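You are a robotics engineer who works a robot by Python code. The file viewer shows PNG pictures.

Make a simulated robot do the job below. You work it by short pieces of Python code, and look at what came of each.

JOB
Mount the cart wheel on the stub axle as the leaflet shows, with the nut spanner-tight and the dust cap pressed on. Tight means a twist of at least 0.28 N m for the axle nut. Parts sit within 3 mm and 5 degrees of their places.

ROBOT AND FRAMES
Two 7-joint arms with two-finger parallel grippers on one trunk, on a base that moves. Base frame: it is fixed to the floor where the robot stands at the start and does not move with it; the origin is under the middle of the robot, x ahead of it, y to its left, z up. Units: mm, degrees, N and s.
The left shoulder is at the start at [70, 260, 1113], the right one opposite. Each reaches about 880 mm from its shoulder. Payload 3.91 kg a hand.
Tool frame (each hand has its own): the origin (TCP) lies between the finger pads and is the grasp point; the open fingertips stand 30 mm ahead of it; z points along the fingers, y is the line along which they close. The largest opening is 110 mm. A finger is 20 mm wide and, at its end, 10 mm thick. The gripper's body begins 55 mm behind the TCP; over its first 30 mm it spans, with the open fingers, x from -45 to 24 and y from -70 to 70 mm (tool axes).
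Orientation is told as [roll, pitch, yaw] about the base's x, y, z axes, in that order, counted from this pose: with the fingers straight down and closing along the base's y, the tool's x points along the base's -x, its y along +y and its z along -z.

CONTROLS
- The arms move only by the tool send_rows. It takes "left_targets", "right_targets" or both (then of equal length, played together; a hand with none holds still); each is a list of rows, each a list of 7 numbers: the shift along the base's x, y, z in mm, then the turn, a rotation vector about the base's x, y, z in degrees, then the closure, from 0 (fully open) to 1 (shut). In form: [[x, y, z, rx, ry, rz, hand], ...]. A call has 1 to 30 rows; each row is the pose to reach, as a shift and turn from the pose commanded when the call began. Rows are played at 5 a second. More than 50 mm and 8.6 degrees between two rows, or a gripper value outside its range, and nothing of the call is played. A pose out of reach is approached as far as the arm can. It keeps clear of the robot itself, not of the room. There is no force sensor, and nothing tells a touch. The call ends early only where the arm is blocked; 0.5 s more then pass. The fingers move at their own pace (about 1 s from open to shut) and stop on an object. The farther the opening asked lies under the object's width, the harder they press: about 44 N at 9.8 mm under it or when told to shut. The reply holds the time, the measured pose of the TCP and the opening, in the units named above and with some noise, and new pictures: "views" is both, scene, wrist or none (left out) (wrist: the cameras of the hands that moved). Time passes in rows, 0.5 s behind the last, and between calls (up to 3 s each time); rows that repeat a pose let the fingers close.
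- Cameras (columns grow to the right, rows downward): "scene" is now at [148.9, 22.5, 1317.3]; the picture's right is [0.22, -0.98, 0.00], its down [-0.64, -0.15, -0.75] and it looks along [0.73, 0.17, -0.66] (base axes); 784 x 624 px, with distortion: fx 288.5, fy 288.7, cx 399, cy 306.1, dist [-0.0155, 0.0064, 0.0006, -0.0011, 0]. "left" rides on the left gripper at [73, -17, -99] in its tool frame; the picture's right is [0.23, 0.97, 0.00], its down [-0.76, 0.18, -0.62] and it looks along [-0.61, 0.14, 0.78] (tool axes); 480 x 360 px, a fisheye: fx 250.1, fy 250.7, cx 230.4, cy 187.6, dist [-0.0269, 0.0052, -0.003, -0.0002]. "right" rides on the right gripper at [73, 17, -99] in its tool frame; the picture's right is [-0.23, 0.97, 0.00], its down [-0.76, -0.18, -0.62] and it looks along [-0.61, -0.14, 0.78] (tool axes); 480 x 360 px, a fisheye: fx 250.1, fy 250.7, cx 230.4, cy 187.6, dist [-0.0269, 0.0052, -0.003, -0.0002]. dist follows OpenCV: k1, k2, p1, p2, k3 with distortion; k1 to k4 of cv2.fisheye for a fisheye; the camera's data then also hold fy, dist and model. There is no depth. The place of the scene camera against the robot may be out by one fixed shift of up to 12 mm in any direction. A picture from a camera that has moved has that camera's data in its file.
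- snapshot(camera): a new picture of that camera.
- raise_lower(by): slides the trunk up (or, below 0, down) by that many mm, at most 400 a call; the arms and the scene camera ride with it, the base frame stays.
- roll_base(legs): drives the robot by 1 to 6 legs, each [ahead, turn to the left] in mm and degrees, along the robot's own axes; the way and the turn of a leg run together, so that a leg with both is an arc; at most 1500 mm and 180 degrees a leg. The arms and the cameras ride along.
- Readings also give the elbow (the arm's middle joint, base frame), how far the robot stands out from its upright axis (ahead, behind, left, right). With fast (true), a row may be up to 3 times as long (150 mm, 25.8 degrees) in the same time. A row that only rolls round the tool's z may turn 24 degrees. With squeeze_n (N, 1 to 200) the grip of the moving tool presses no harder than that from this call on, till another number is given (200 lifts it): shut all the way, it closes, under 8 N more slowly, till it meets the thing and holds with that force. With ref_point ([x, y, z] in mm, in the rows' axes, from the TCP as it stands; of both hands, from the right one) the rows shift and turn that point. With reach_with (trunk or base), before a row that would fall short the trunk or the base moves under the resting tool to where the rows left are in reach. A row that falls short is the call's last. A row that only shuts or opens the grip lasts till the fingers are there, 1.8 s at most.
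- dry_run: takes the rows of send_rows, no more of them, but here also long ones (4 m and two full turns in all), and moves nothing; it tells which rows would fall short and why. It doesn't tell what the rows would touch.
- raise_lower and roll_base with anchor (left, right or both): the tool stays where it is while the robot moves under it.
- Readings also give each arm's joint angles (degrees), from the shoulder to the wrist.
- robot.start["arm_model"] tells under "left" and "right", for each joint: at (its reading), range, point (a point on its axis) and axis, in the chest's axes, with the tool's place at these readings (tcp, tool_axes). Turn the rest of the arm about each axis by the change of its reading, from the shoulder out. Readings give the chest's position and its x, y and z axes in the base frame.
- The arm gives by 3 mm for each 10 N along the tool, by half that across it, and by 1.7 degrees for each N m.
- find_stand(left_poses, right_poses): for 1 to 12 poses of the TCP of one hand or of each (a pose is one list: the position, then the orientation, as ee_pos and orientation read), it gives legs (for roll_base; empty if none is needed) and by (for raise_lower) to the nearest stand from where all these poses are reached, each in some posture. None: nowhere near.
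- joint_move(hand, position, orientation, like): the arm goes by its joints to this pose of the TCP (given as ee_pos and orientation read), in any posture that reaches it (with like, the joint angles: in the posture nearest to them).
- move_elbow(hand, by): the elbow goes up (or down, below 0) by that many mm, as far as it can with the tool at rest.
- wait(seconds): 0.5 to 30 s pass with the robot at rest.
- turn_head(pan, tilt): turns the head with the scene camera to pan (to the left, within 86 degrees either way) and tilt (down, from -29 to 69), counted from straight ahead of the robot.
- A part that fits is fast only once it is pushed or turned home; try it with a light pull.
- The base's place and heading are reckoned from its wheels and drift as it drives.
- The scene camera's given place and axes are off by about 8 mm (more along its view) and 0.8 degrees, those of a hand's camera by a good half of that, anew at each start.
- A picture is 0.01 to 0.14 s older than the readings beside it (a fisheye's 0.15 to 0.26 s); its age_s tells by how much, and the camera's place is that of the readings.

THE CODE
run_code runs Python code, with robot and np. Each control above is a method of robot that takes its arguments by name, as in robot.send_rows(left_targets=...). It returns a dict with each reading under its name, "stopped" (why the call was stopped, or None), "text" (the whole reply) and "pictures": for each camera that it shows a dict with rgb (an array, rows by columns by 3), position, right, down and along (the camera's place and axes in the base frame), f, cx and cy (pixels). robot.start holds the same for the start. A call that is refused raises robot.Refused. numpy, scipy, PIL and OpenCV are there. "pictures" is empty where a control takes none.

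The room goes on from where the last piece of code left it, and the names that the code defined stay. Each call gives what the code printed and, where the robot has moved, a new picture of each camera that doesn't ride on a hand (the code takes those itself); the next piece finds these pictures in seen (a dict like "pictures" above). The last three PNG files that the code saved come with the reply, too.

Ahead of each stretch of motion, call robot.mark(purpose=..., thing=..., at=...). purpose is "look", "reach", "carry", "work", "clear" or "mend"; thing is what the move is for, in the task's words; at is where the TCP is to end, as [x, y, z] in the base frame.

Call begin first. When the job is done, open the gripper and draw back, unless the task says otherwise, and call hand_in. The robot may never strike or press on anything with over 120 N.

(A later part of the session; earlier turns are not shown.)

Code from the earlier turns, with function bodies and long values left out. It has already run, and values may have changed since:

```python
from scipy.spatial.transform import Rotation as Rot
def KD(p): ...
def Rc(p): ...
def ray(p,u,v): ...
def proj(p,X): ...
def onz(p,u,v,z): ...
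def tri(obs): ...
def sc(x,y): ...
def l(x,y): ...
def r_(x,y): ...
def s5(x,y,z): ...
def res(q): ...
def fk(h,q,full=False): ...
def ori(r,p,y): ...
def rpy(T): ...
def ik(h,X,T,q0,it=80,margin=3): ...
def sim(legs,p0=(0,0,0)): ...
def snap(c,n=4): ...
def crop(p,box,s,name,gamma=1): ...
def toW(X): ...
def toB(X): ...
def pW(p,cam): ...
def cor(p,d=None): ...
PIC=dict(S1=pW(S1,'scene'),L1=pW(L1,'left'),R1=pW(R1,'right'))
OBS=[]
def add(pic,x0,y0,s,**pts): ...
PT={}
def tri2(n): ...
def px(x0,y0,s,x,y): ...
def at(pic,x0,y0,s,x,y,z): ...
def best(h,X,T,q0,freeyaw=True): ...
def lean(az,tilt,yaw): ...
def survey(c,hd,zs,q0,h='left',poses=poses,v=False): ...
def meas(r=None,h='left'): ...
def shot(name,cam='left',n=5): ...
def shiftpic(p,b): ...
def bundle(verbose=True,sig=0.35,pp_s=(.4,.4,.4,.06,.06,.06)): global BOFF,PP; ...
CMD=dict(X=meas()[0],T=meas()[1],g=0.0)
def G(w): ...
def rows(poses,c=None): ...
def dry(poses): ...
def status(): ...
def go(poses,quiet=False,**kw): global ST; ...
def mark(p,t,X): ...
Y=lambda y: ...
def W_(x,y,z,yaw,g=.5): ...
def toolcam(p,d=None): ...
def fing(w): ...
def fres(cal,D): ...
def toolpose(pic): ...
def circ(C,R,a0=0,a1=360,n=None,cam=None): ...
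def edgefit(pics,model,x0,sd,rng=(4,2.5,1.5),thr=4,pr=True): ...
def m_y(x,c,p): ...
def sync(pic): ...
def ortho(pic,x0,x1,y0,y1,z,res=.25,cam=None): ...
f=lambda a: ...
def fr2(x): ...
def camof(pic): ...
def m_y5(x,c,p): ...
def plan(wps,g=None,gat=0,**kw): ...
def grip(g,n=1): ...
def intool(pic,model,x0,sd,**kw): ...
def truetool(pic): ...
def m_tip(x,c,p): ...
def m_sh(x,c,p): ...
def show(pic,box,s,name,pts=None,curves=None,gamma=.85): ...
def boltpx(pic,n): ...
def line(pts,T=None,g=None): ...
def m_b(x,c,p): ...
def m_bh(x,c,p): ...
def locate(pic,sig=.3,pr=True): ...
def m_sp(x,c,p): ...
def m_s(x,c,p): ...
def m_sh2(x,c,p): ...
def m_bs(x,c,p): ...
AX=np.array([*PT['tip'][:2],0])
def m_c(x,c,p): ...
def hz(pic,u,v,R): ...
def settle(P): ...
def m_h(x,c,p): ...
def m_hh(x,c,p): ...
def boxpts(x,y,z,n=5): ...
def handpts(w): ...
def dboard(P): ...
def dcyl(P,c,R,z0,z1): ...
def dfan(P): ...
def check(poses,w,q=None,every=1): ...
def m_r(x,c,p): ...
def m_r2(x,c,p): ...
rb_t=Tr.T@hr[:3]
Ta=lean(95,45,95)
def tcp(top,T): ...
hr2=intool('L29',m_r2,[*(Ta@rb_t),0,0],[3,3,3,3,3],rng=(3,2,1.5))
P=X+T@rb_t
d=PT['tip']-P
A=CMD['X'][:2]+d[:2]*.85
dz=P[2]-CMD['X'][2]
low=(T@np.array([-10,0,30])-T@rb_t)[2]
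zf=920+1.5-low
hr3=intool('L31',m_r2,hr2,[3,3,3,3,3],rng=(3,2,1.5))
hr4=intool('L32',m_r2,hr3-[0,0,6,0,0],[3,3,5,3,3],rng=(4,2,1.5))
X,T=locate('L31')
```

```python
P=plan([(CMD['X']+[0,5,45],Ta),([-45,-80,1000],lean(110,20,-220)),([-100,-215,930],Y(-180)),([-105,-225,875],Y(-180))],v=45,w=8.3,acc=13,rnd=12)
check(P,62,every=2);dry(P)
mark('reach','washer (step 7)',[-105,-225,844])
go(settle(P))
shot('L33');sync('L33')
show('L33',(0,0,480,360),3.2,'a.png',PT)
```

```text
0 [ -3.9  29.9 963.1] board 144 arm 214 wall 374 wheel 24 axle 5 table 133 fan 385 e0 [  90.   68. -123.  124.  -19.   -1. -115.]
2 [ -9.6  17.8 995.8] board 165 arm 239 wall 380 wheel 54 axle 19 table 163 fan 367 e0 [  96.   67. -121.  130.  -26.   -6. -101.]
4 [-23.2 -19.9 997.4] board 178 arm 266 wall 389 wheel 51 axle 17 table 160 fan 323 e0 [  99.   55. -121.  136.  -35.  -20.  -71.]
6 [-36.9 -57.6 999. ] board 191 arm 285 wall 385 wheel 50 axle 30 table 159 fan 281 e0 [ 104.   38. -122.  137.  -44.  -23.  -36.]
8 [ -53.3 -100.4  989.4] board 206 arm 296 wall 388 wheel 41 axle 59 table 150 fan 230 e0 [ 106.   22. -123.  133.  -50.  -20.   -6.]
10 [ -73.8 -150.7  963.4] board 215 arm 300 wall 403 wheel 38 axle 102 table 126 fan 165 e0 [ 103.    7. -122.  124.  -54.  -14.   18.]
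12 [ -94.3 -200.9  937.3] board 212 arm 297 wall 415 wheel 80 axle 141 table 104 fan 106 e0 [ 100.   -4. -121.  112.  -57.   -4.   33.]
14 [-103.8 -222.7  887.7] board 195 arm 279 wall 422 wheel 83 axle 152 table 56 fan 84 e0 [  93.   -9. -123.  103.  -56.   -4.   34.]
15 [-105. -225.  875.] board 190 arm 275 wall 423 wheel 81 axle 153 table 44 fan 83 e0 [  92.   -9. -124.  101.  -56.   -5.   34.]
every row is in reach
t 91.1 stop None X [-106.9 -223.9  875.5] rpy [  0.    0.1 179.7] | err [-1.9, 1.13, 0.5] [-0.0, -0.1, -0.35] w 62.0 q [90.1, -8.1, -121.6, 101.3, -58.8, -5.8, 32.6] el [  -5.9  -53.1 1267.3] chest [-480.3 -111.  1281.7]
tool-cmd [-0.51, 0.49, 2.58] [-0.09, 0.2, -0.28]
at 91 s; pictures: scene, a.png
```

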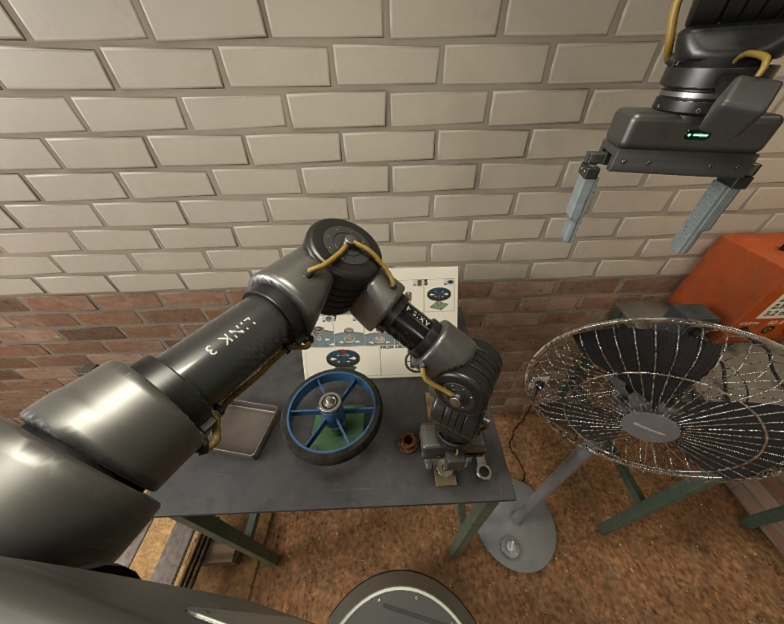

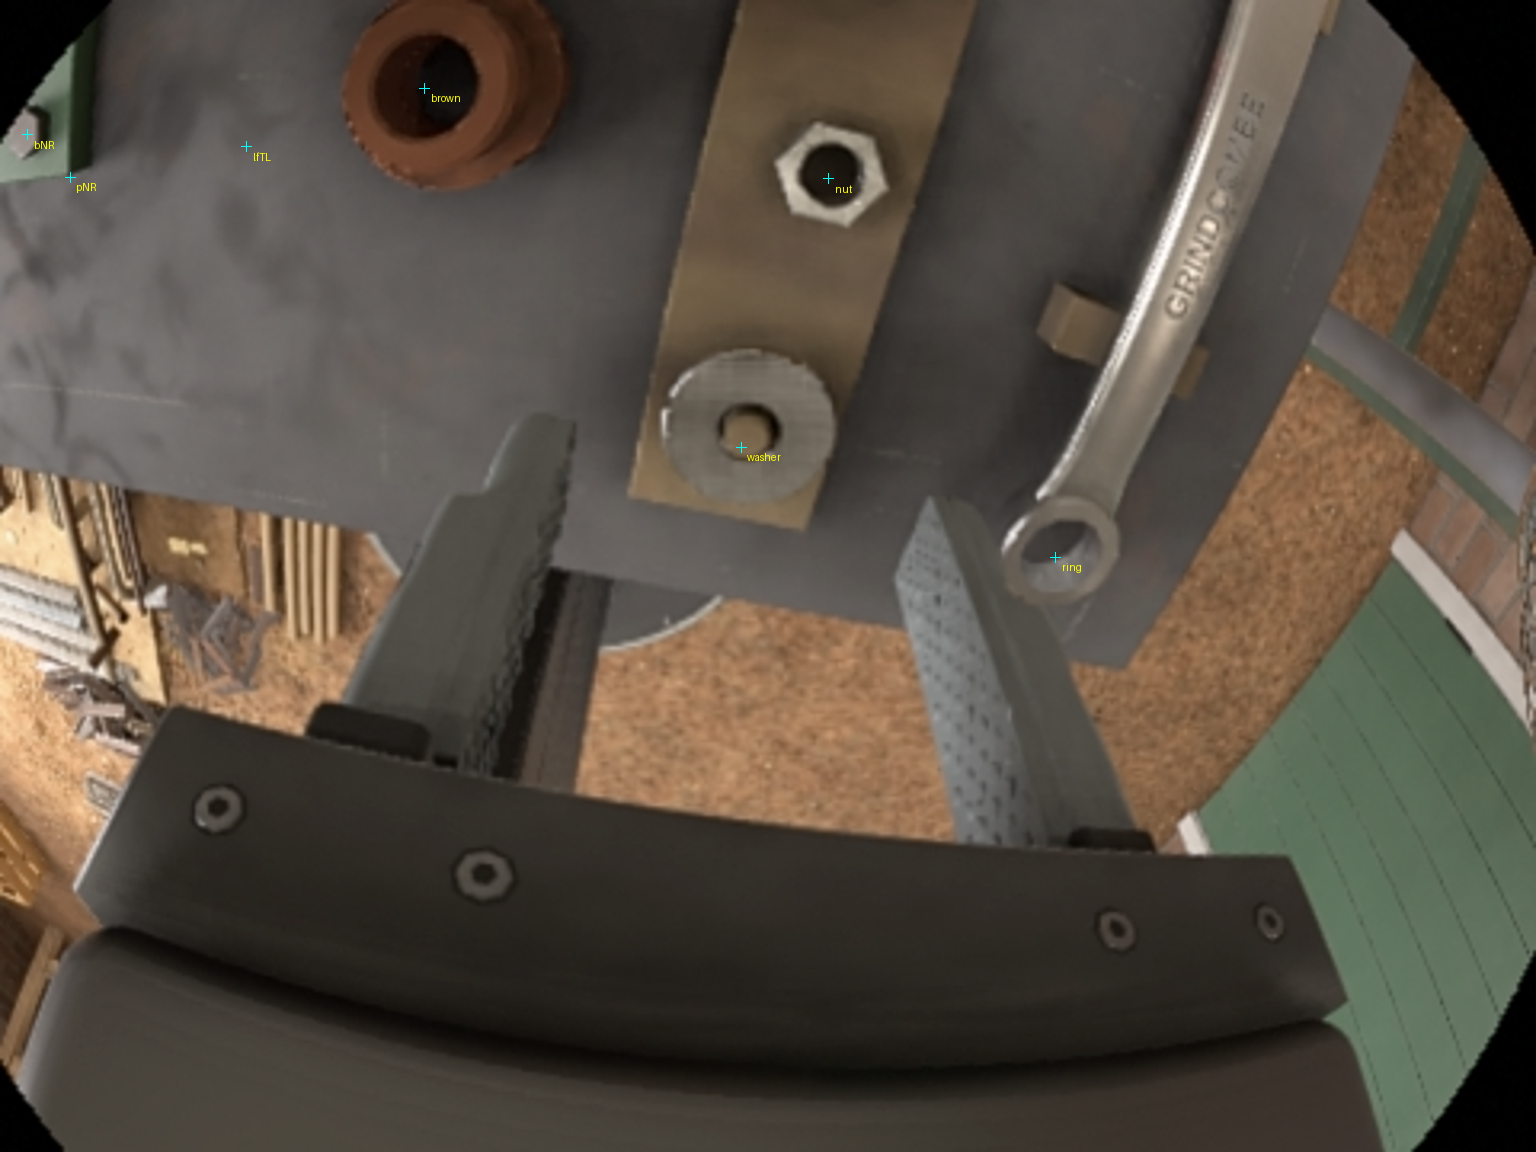

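```python
add('L33',0,0,3.2,brown=(425,87),nut=(832,174),washer=(749,431),ring=(1060,551),pNR=(70,173),sNL=(629,496),sNR=(807,531))
add('L29',100,40,5,sNL=(1125,205),sNR=(1133,107));add('L30',100,40,5,sNL=(1168,169),sNR=(1174,69));add('S1',340,320,6,sNL=(965,921),sNR=(1137,959));add('S2',180,320,4.5,sNL=(1150,748),sNR=(1245,742))
for k in [k for k in PIC if k.startswith('_')]:PIC.pop(k)
bundle(['tip','nut','washer','ring','sNL','sNR','sFL','brown'],pp_s=(1.2,1.2,1.2,.15,.15,.15))
def m_w(x,c,p): return [circ(x[:3],x[3],70,290,cam=c),circ(x[:3],x[4],-110,110,cam=c)] if p=='L33' else [circ(x[:3],x[3],80,280,cam=c)]
xw=edgefit(['L33','L29','L30'],m_w,[*PT['washer'],18.5,6.7],[3,3,3,2,2],rng=(3,2,1.2))
X,T=truetool('L33');print(X,X-CMD['X'])
show('L33',(195,95,275,170),12,'a.png',curves=m_w(xw,camof('L33'),'L33'),gamma=.7)
show('L30',(300,35,345,80),20,'b.png',curves=m_w(xw,camof('L30'),'L30')+[circ(xw[:3]-[0,0,3],xw[3],-80,80,cam=camof('L30'))],gamma=.7)
```

```text
S1 rms 0.20 [] [-0.18, 0.07, -0.03, 0.05, -0.07, 0.01]
L1 rms 0.18 [] [-0.33, 0.48, -0.59, -0.01, -0.15, 0.04]
R1 rms 0.22 [] [0.01, -0.09, 0.2, -0.06, 0.01, -0.07]
S2 rms 0.18 [] [0.1, 0.09, 0.08, -0.07, 0.04, 0.02]
L2 rms 0.23 [] [0.53, 0.27, -0.71, -0.07, -0.15, 0.19]
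R2 rms 0.12 [] [-0.13, 0.49, -0.66, -0.02, 0.03, 0.04]
L3 rms 0.47 [('lfBL', [-0.6, 0.8])] [0.39, 2.41, 1.2, -0.15, -0.03, 0.17]
L5 rms 0.27 [] [-0.76, -1.01, 0.27, 0.04, -0.09, -0.02]
L9 rms 0.17 [] [-2.0, -1.42, -1.73, 0.07, -0.04, 0.08]
L10 rms 0.15 [] [0.09, -0.36, 0.16, 0.09, 0.14, -0.05]
L11 rms 0.20 [] [-0.38, 0.99, 0.08, -0.03, -0.0, -0.02]
L12 rms 0.19 [] [-0.15, -0.8, -0.23, 0.11, 0.03, 0.04]
L14 rms 0.15 [] [1.26, 0.31, 0.79, -0.04, -0.02, -0.08]
L18 rms 0.15 [] [0.36, -0.25, 0.8, 0.01, 0.02, -0.01]
L19 rms 0.11 [] [0.26, -0.03, -0.56, -0.0, 0.0, 0.01]
L21 rms 0.22 [] [0.11, 1.21, -0.57, -0.05, -0.03, -0.06]
L23 rms 0.31 [] [0.39, -0.24, 1.18, 0.04, 0.13, -0.01]
L24 rms 0.09 [] [0.87, -0.65, 0.13, 0.01, 0.09, -0.06]
L25 rms 0.18 [] [-0.26, 0.76, 0.59, -0.04, 0.15, -0.02]
L29 rms 0.23 [] [-0.15, -0.27, 1.15, 0.02, 0.12, -0.05]
L30 rms 0.12 [] [-0.27, 1.54, -0.13, -0.01, 0.09, -0.03]
L31 rms 0.07 [] [0.42, 0.23, -0.71, -0.05, 0.01, -0.05]
L33 rms 0.20 [] [-0.05, 0.2, 0.23, -0.08, -0.06, 0.03]
base [ 0.6 -2.8 -0.3]
scene [-1.98, 4.0, 2.67, -0.45, -0.44, 0.43] +- [1.84, 1.84, 1.64, 0.17, 0.16, 0.14]
left [-2.52, -3.92, 5.98, 0.08, 0.46, -0.02] +- [0.2, 0.21, 0.37, 0.07, 0.07, 0.08]
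right [-0.8, 2.6, -6.08, -0.48, 0.2, -0.18] +- [1.67, 1.74, 1.78, 0.17, 0.16, 0.15]
brown [ -44.4 -151.3  823.5] +- [0.5 0.6 0.8]
nut [ -49.9 -228.1  815.4] +- [0.6 0.8 0.9]
ring [-117.6 -305.9  819.6] +- [0.7 1.  1. ]
sFL [  83.8 -204.1  805.1] +- [0.6 0.8 1.1]
sNL [-135.2 -203.1  806.1] +- [0.6 0.8 0.9]
sNR [-135.3 -247.1  806.3] +- [0.7 0.9 1. ]
tip [ -4.1  13.3 945.9] +- [0.3 0.4 0.6]
washer [-105.3 -225.2  819.9] +- [0.6 0.8 0.9]
fit [-105.0, -224.83, 821.07, 17.9, 6.43] +- [0.15, 0.09, 0.29, 0.11, 0.09] n 92 med 0.2
[-106.  -224.4  877.6] [-1.   0.6  2.6]
at 91 s; pictures: a.png, b.png
```

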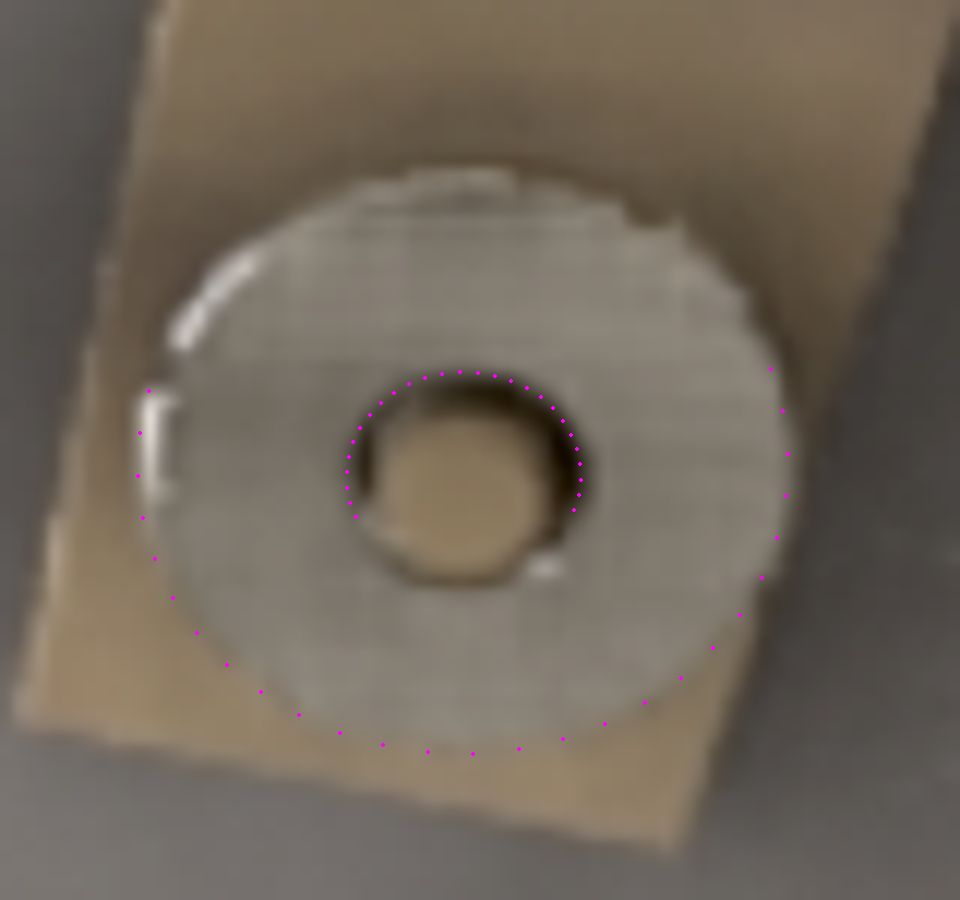

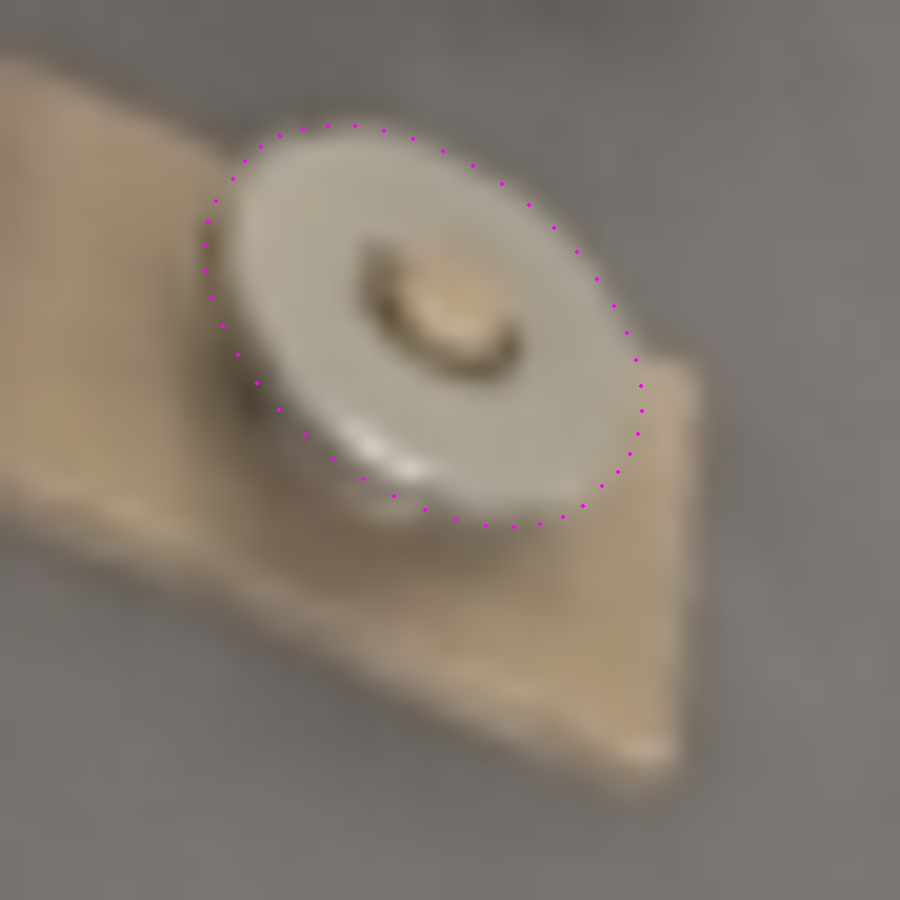

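```python
Xg=np.array([-104.1,-225.4,841.3])
go(settle(plan([Xg],g=G(48),v=18,acc=6)))
shot('L34');sync('L34')
def m_w1(x,c,p): return [circ(x[:3],17.9,70,290,cam=c),circ(x[:3],6.43,-110,110,cam=c),circ(x[:3]-[0,0,x[3]],17.9,-50,50,cam=c)]
hw=intool('L34',m_w1,[0,0,-22.5,4],[3,3,3,2],rng=(3,2,1.2))
show('_L34',(160,100,310,210),9,'a.png',curves=m_w1(hw,camof('_L34'),0))
```

```text
t 92.4 stop None X [-103.9 -226.5  841.9] rpy [  0.    0.1 179.7] | err [0.23, -1.11, 0.6] [-0.0, -0.1, -0.35] w 48.6 q [83.9, -7.7, -121.3, 95.8, -60.1, -8.9, 27.7] el [ -10.7  -49.  1226.3] chest [-480.5 -110.3 1281.8]
tool-cmd [1.4, -1.5, 1.79] [-0.06, 0.21, -0.24]
fit [-1.5, 0.78, -23.39, 0.98] +- [0.28, 0.11, 0.44, 0.3] n 62 med 0.2
at 92 s; pictures: scene, a.png
```

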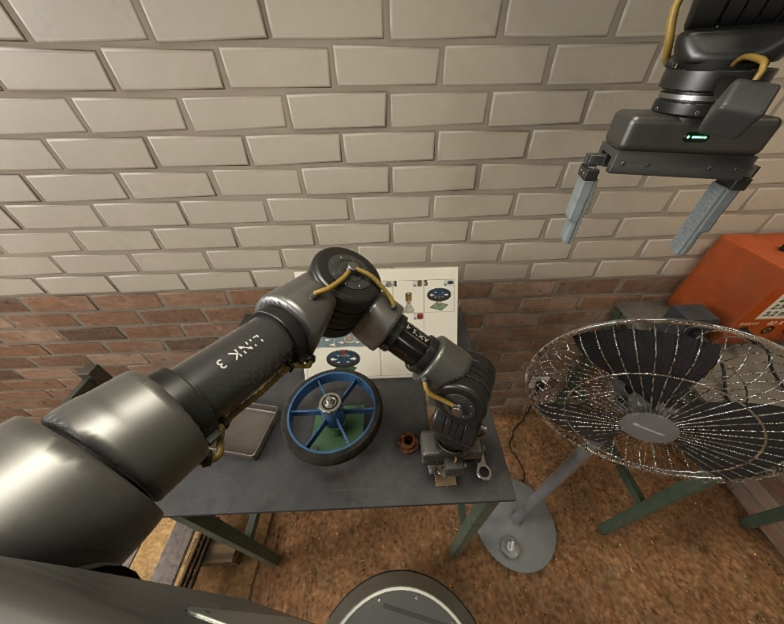

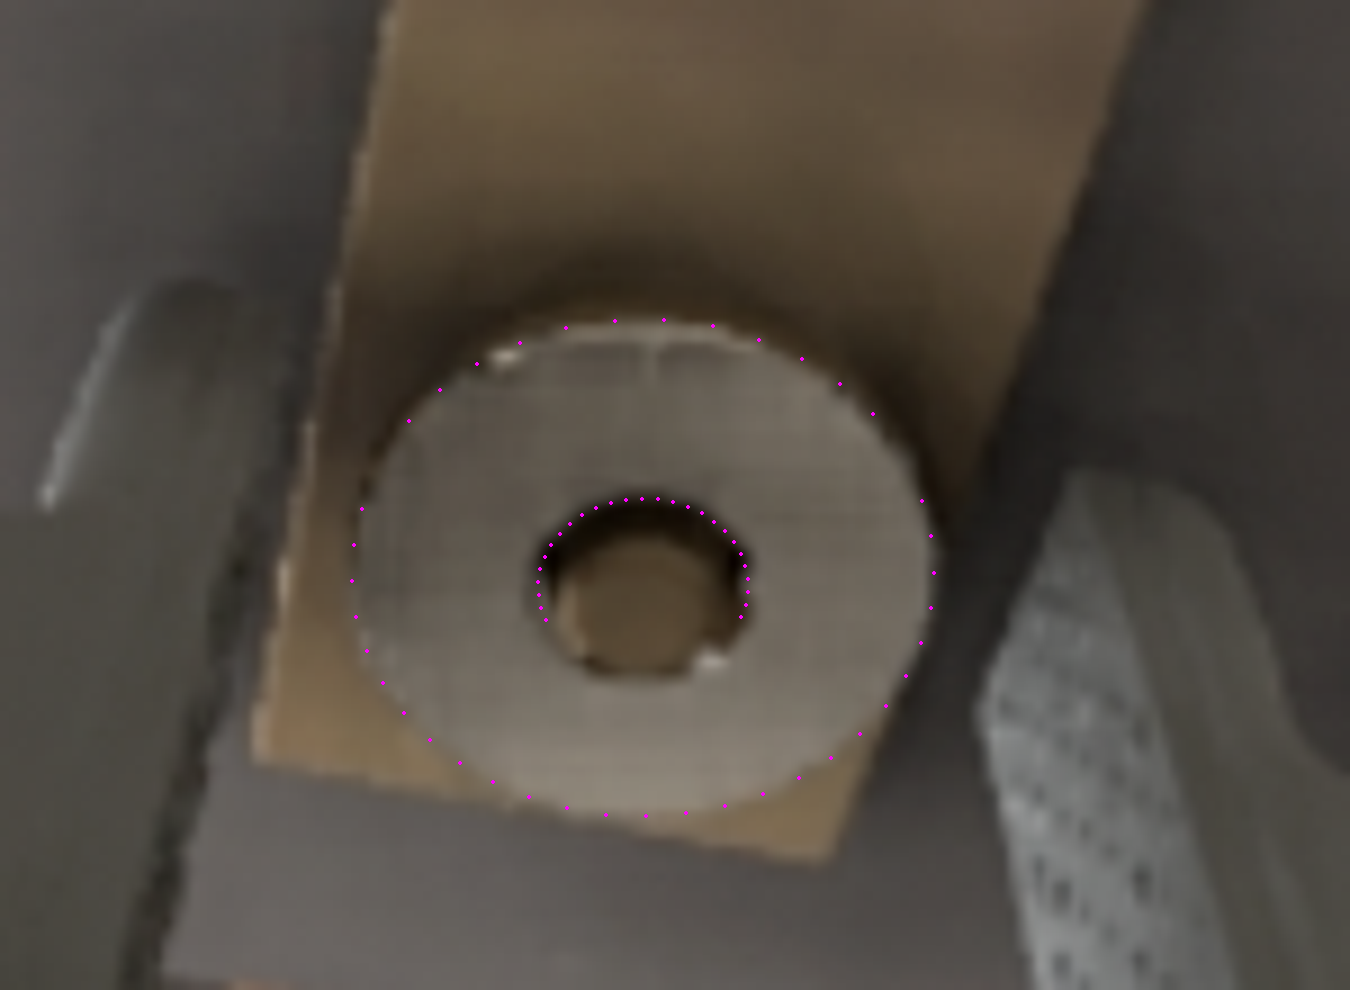

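```python
Xg=CMD['X']+[-1,.6,-.5]
go(line([Xg])+line([Xg],g=1))
shot('L35');sync('L35')
def m_w2(x,c,p):
    n=Rot.from_rotvec(np.radians([x[3],x[4],0])).as_matrix();k=dict(position=CMD['T'][:,0])
    return [circ([0,0,-.3],17.9,120,240,cam=k)@n.T+x[:3],circ([0,0,-.7],17.9,-65,65,cam=k)@n.T+x[:3],circ([0,0,0],6.45,-110,110,cam=k)@n.T+x[:3]]
hw=intool('L35',m_w2,[-.5,.3,-22.8,0,0],[3,3,2,2,2],rng=(3,2,1.2))
show('_L35',(160,100,310,210),8,'a.png',curves=m_w2(hw,camof('_L35'),0))
```

```text
t 93.6 stop None X [-105.9 -226.8  842.6] rpy [  0.    0.1 179.7] | err [-0.81, -2.01, 1.8] [-0.0, -0.1, -0.35] w 34.5 q [83.8, -7.7, -121.3, 96.2, -60.1, -9.2, 28.0] el [ -10.7  -49.  1226.3] chest [-480.7 -110.3 1281.8]
tool-cmd [-0.78, -1.1, 2.15] [-0.07, 0.33, -0.38]
fit [0.41, 0.28, -22.29, 1.4, 0.9] +- [0.44, 0.15, 0.75, 0.89, 0.8] n 50 med 0.24
at 94 s; pictures: scene, a.png
```

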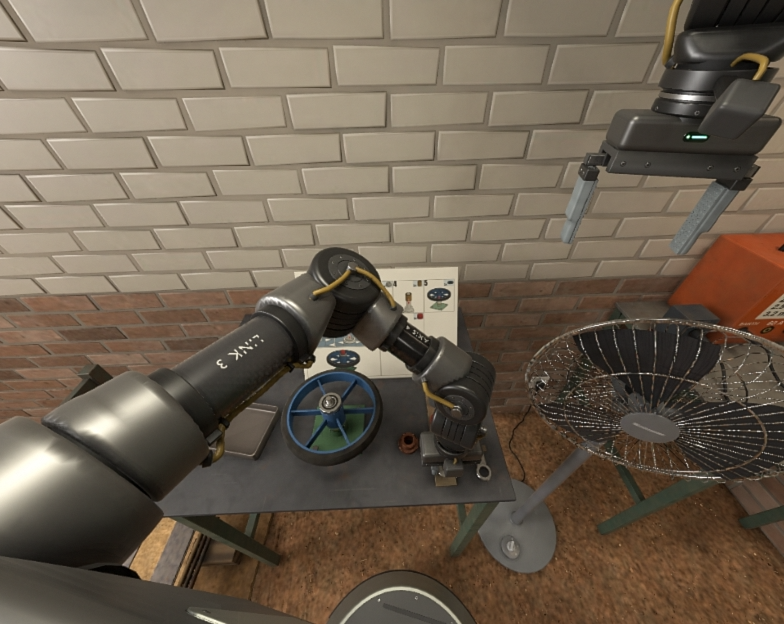

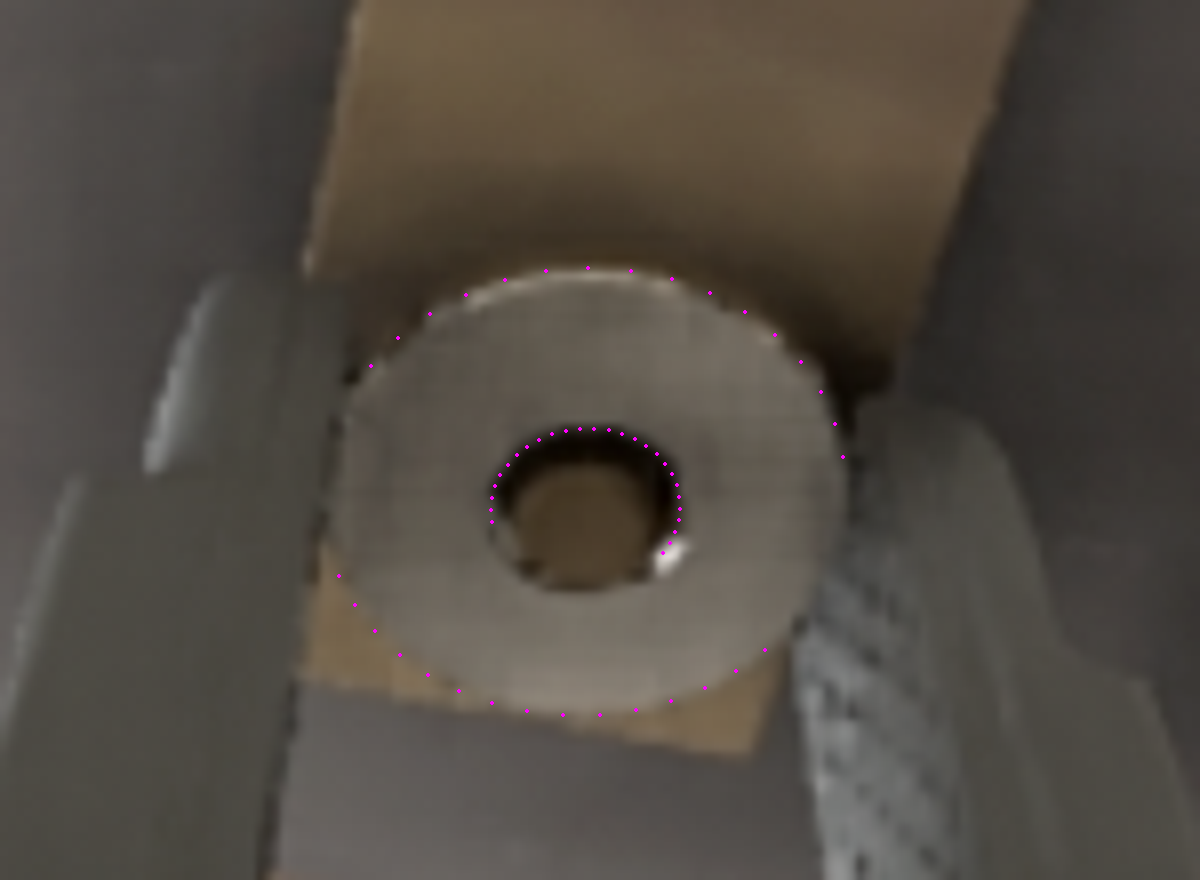

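```python
mark('carry','washer onto the thread',[-4,13,960])
go(line([Xg+[0,0,4],Xg+[0,0,14]])+settle(plan([[-100,-215,900],[-55,-110,985],[-10,0,992],[-3.5,13.3,990],[-3.5,13.3,976]],v=40,acc=12,rnd=6,start=dict(X=Xg+[0,0,14],T=CMD['T'],g=1.0))))
shot('L36');sync('L36')
hw2=intool('L36',m_w2,hw,[3,3,2,2,2],rng=(2,1.2))
show('L36',(120,20,350,230),6.5,'a.png',PT,curves=[circ(AX+[0,0,929],r) for r in(22.85,17.15,13.65)])
```

```text
t 97.1 stop None X [ -5.7  12.7 975.7] rpy [  0.1   0.1 179.7] | err [-2.25, -0.63, -0.3] [-0.1, -0.1, -0.35] w 34.5 q [102.5, 34.7, -119.4, 124.4, -65.9, -3.5, 11.1] el [  16.7  225.7 1342.1] chest [-478.6 -110.9 1283.8]
tool-cmd [-0.61, -0.49, 0.98] [-0.05, 0.21, -0.33]
fit [-0.01, 0.25, -23.14, -0.8, 0.39] +- [0.48, 0.15, 0.79, 0.93, 1.07] n 44 med 0.22
at 97 s; pictures: scene, a.png
```

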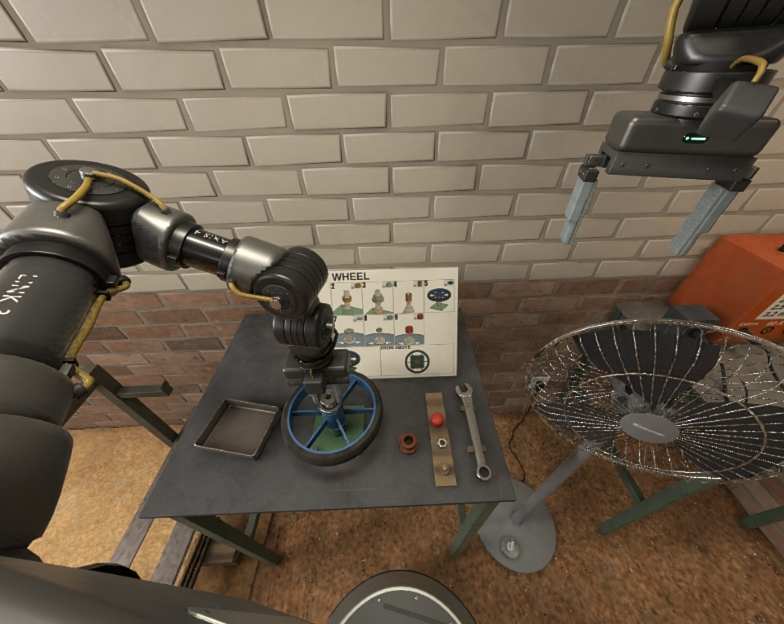

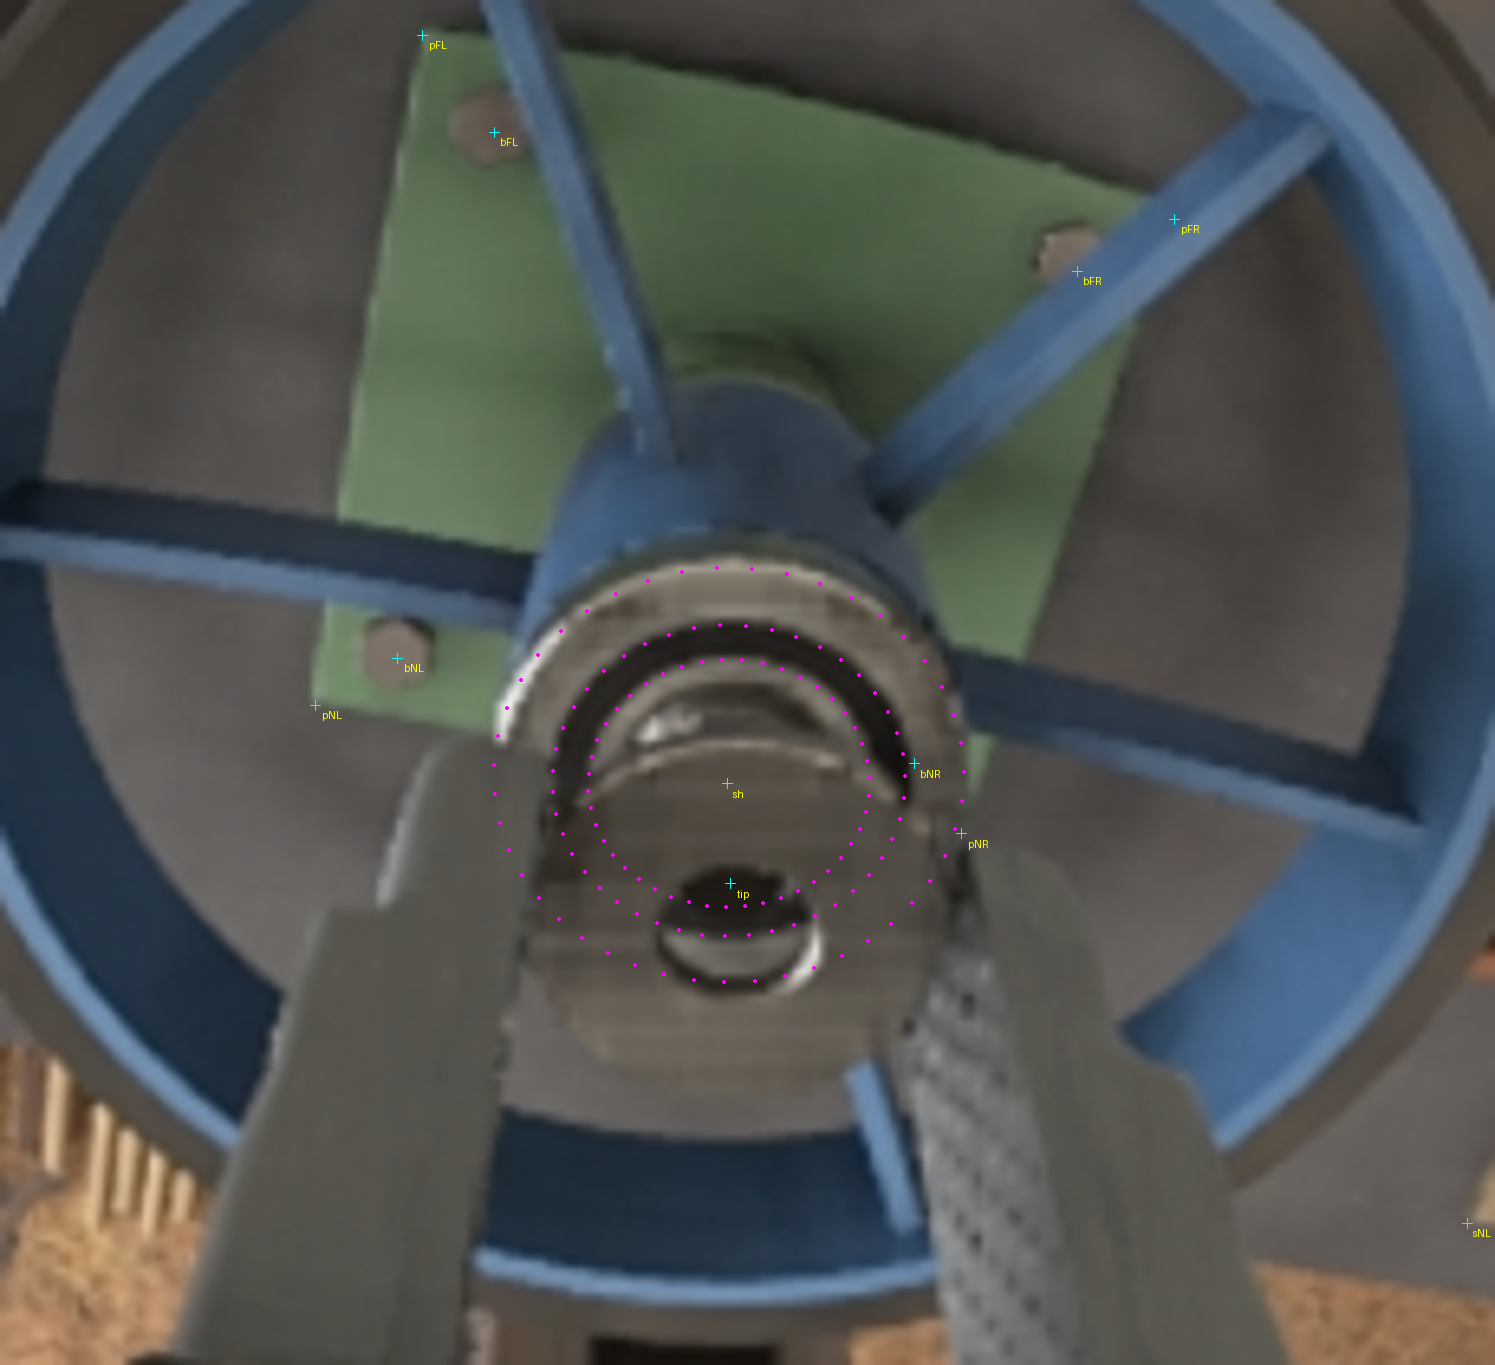

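```python
add('L36',120,20,6.5,bNL=(396,655),pNL=(311,700),pFL=(420,27),bFL=(491,127))
X,T=locate('L36')
def m_ring(x,c,p): return [circ(x,17.17,-85,85,cam=c),circ(x,13.64,-70,70,cam=c)]
xr=edgefit(['L36'],m_ring,[*AX[:2],929],[2,2,1],rng=(2,1.2))
xr=edgefit(['L36'],m_ring,[*AX[:2],929],[2,2,.05],rng=(2,1.2))
hwm=np.array([.1,.26,-22.9])
P=X+T@CMD['T'].T@hwm;print(P,'to tip',PT['tip']-P,'to ring',xr-P)
```

```text
L36 res [-0.2, -0.2, 0.2, 0.1, -0.0, 0.3, 0.0, -0.1] tool [-5.01, 12.3, 976.39] [0.08, -0.24, 179.69] -cmd [-1.51, -1.0, 0.39]
fit [-3.71, 12.79, 929.41] +- [0.3, 0.1, 0.77] n 38 med 0.1
fit [-3.85, 12.75, 929.0] +- [0.07, 0.07, 0.05] n 38 med 0.11
[ -5.   12.5 953.5] to tip [ 0.9  0.8 -7.5] to ring [  1.1   0.2 -24.5]
at 97 s; pictures: none, as the robot has not moved
```

```python
A=CMD['X'][:2]+[1.0,.5]
go(settle(line([[*A,z] for z in [975,973,971,968]])))
shot('L37');sync('L37')
hw3=intool('L37',m_w2,hw2,[3,3,2,2,2],rng=(2,1.2))
show('L37',(170,90,300,210),9,'a.png',curves=[circ(AX+[0,0,929],r) for r in(17.15,)])
```

```text
t 98.4 stop None X [ -4.7  13.5 969.4] rpy [  0.    0.  179.7] | err [-2.2, -0.27, 1.4] [0.0, 0.0, -0.35] w 34.5 q [102.5, 34.5, -120.8, 123.8, -64.6, -3.9, 10.4] el [  20.7  221.9 1339.3] chest [-480.5 -109.4 1282.4]
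tool-cmd [-0.48, -0.37, 1.89] [-0.02, 0.3, -0.35]
fit [-0.14, 0.26, -23.47, -1.26, 0.29] +- [0.43, 0.13, 0.7, 0.83, 1.04] n 45 med 0.18
at 98 s; pictures: scene, a.png
```

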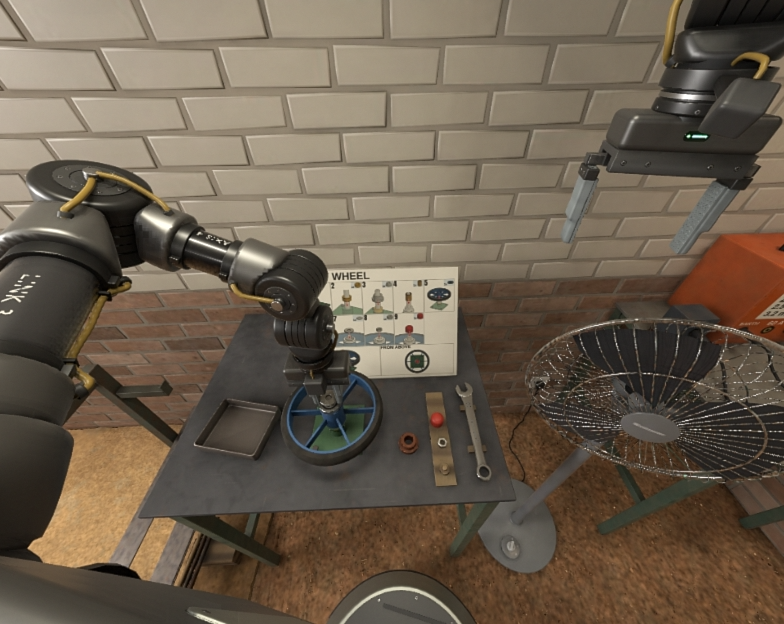

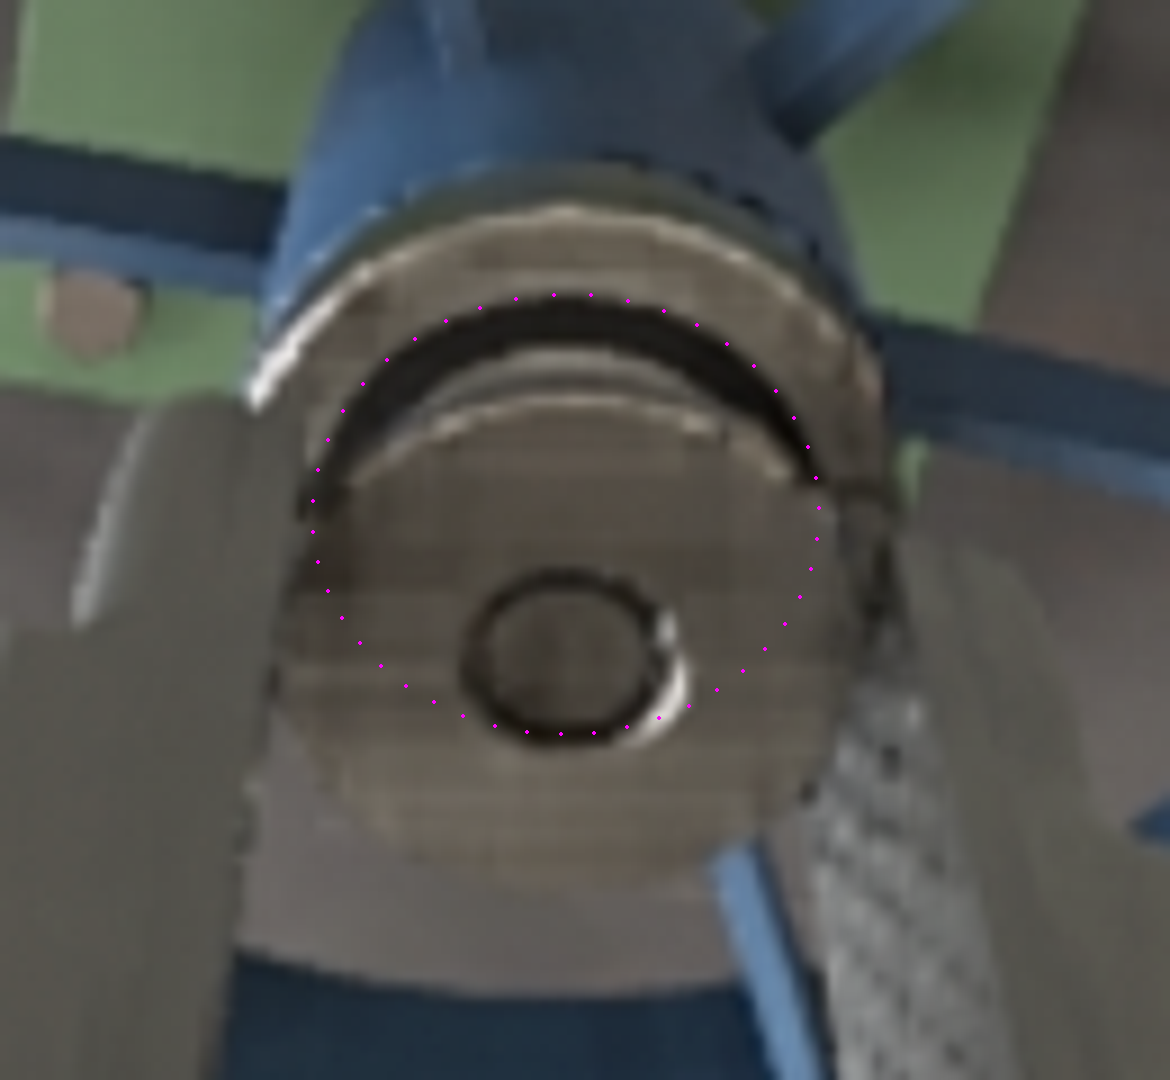

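```python
go(settle(line([[*A,z] for z in [965,961.5,959.3]])))
shot('L38')
hw4=intool('L38',m_w2,hw2,[3,3,2,2,2],rng=(2,1.2))
show('L38',(170,90,300,210),7,'b.png')
def hexa(C,AF,ang,n=5,f=.3,sides=range(6)):
    out=[]
    for k in sides:
        a=np.radians(ang+60*k);nn=np.array([np.cos(a),np.sin(a),0]);t=np.array([-nn[1],nn[0],0])
        out.append(np.array(C)+nn*AF/2+np.linspace(-f,f,n)[:,None]*t*AF/np.sqrt(3))
    return out
for x,y in [(819,122),(872,137),(888,188),(848,226),(792,211),(776,161)]:
    d=onz(camof('L33'),*px(0,0,3.2,x,y),815.4)-PT['nut'];print(round(np.degrees(np.arctan2(d[1],d[0])),1),round(np.hypot(*d[:2]),1))
def m_n(x,c,p): return hexa(x[:3],x[3],x[4])+[circ(x[:3],x[5])]
xn=edgefit(['L33'],m_n,[*PT['nut'],18.5,0,6],[2,2,.05,2,10,2],rng=(2,1.2))
show('L33',(230,25,290,85),15,'a.png',curves=m_n(xn,camof('L33'),0))
```

```text
t 99.5 stop None X [ -4.3  12.9 960.4] rpy [  0.    0.1 179.7] | err [-1.84, -0.88, 1.1] [-0.0, -0.1, -0.35] w 34.5 q [101.2, 34.3, -121.1, 123.0, -64.2, -5.0, 9.9] el [  17.2  221.4 1333. ] chest [-480.8 -109.5 1282.4]
fit [0.84, 0.44, -22.12, -0.92, 1.42] +- [0.45, 0.16, 0.77, 0.95, 1.02] n 41 med 0.25
27.9 10.7
-29.6 10.7
-88.3 11.0
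-148.4 10.9
149.2 10.6
90.7 10.8
fit [-50.1, -228.25, 815.38, 18.69, 0.68, 6.17] +- [0.06, 0.05, 0.05, 0.11, 1.39, 0.05] n 75 med 0.22
at 100 s; pictures: scene, b.png, a.png
```

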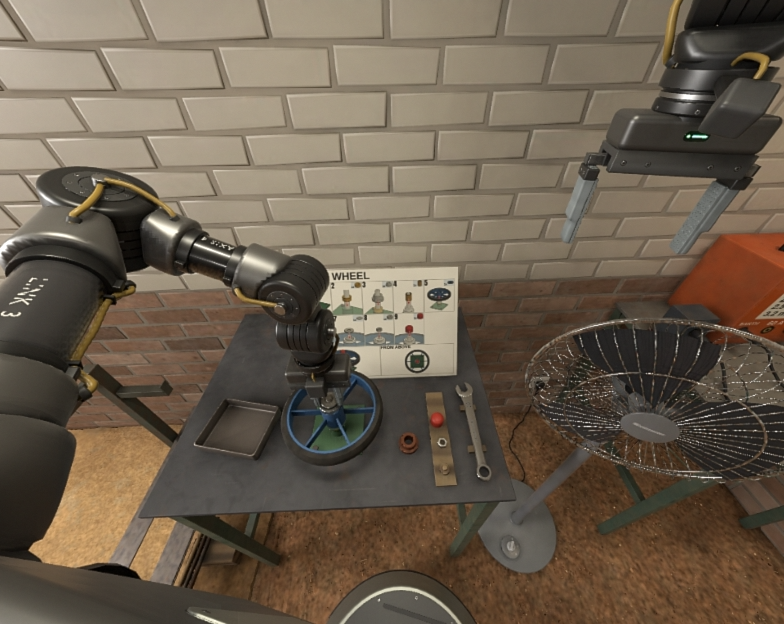

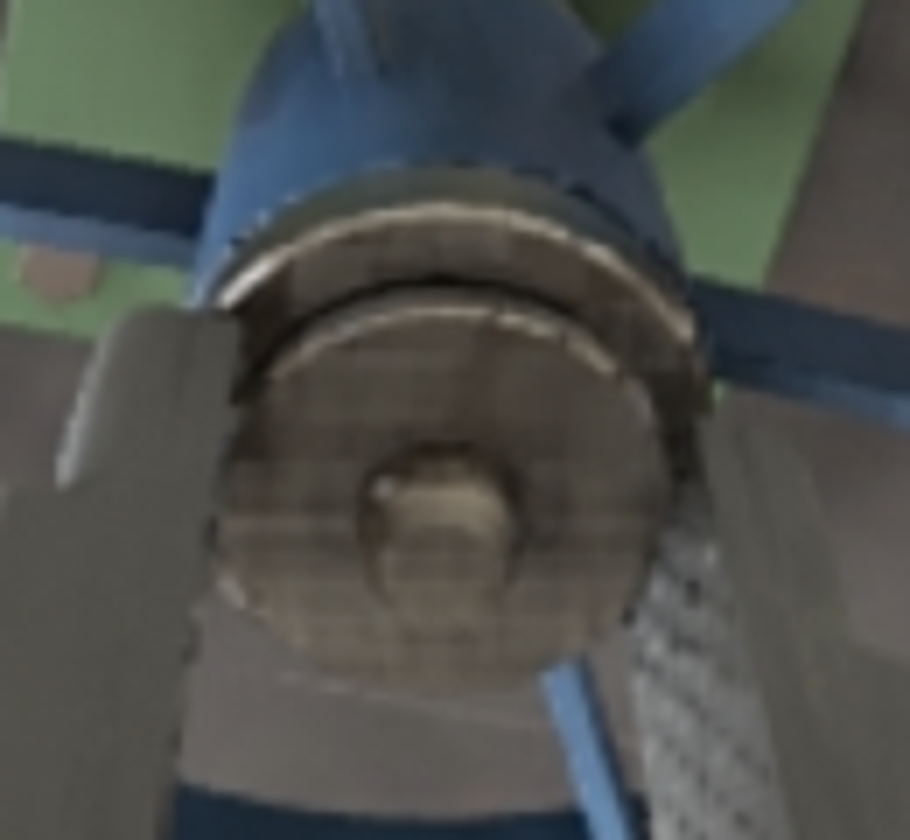

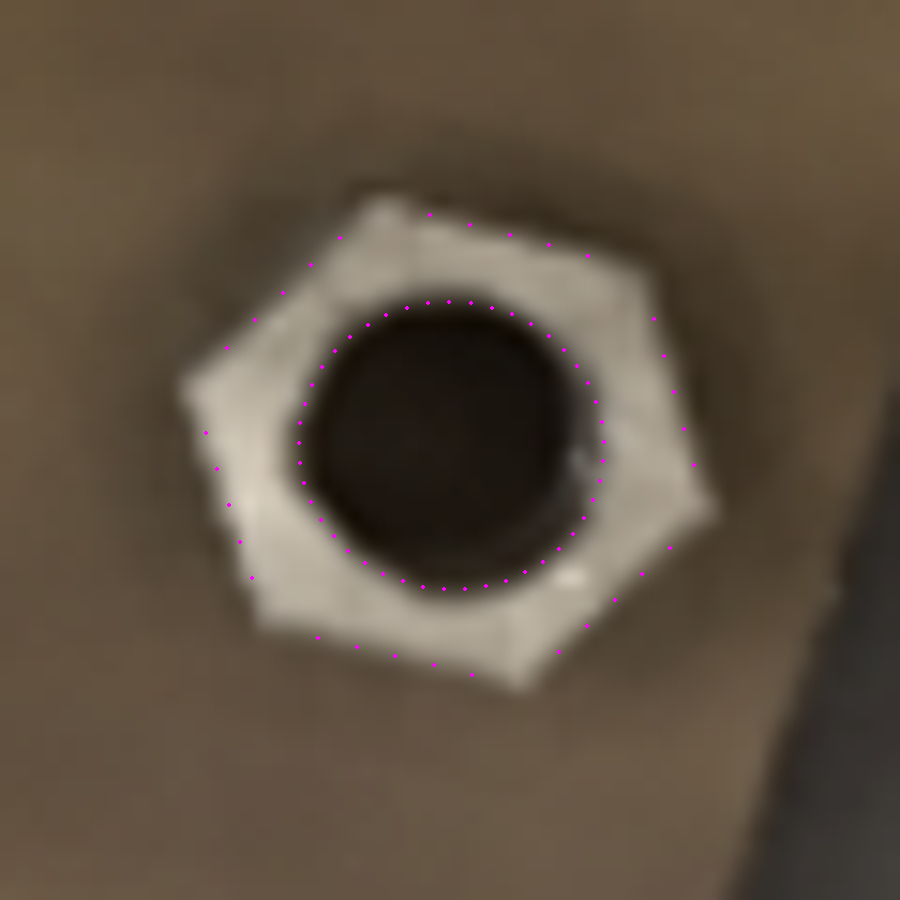

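```python
mark('clear','washer',[-3,13,990])
go(grip(G(44)),quiet=True)
mark('reach','axle nut (step 8)',[-50,-228,837.5])
P=plan([([*A,993],Y(-180)),([-25,-110,985],Y(-166)),([-48,-222,900],Y(-150)),([-50,-228,866],Y(-150))],g=G(34),gat=4,v=42,acc=13,rnd=9)
check(P,44,every=2)
go(settle(P))
shot('L39');sync('L39');shot('S39','scene')
show('L39',(0,0,480,300),3.2,'a.png',PT);show('S39',(300,375,370,445),12,'b.png')
```

```text
0 [ -2.5  13.8 971.1] board 143 arm 227 wall 321 wheel 31 axle 0 table 140 fan 321 e0 [ 103.   35. -121.  124.  -65.   -4.   11.]
2 [ -9.7 -25.7 990.4] board 158 arm 242 wall 329 wheel 50 axle 14 table 159 fan 280 e0 [ 104.   29. -118.  123.  -66.   -1.   21.]
4 [ -23.3 -100.7  985.6] board 171 arm 252 wall 346 wheel 45 axle 58 table 154 fan 200 e0 [ 102.   17. -115.  117.  -66.    1.   36.]
6 [ -35.9 -162.9  944.9] board 169 arm 244 wall 365 wheel 40 axle 100 table 113 fan 132 e0 [  96.    7. -115.  107.  -65.   -1.   46.]
8 [ -47.7 -220.2  900.3] board 167 arm 235 wall 385 wheel 79 axle 132 table 69 fan 73 e0 [  90.   -2. -116.   95.  -65.   -2.   52.]
10 [ -50. -228.  866.] board 154 arm 221 wall 387 wheel 66 axle 125 table 35 fan 68 e0 [  86.   -4. -118.   90.  -62.   -4.   49.]
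t 103.3 stop None X [ -51.3 -228.7  867.4] rpy [   0.2   -0.2 -150.2] | err [-1.29, -0.68, 1.4] [-0.27, 0.07, -0.25] w 33.7 q [85.5, -3.8, -117.1, 90.4, -62.9, -4.7, 49.0] el [   4.3  -24.9 1242.7] chest [-481.  -111.4 1284.1]
tool-cmd [-0.02, -0.63, 0.84] [-0.36, 0.12, -0.29]
at 103 s; pictures: scene, a.png, b.png
```

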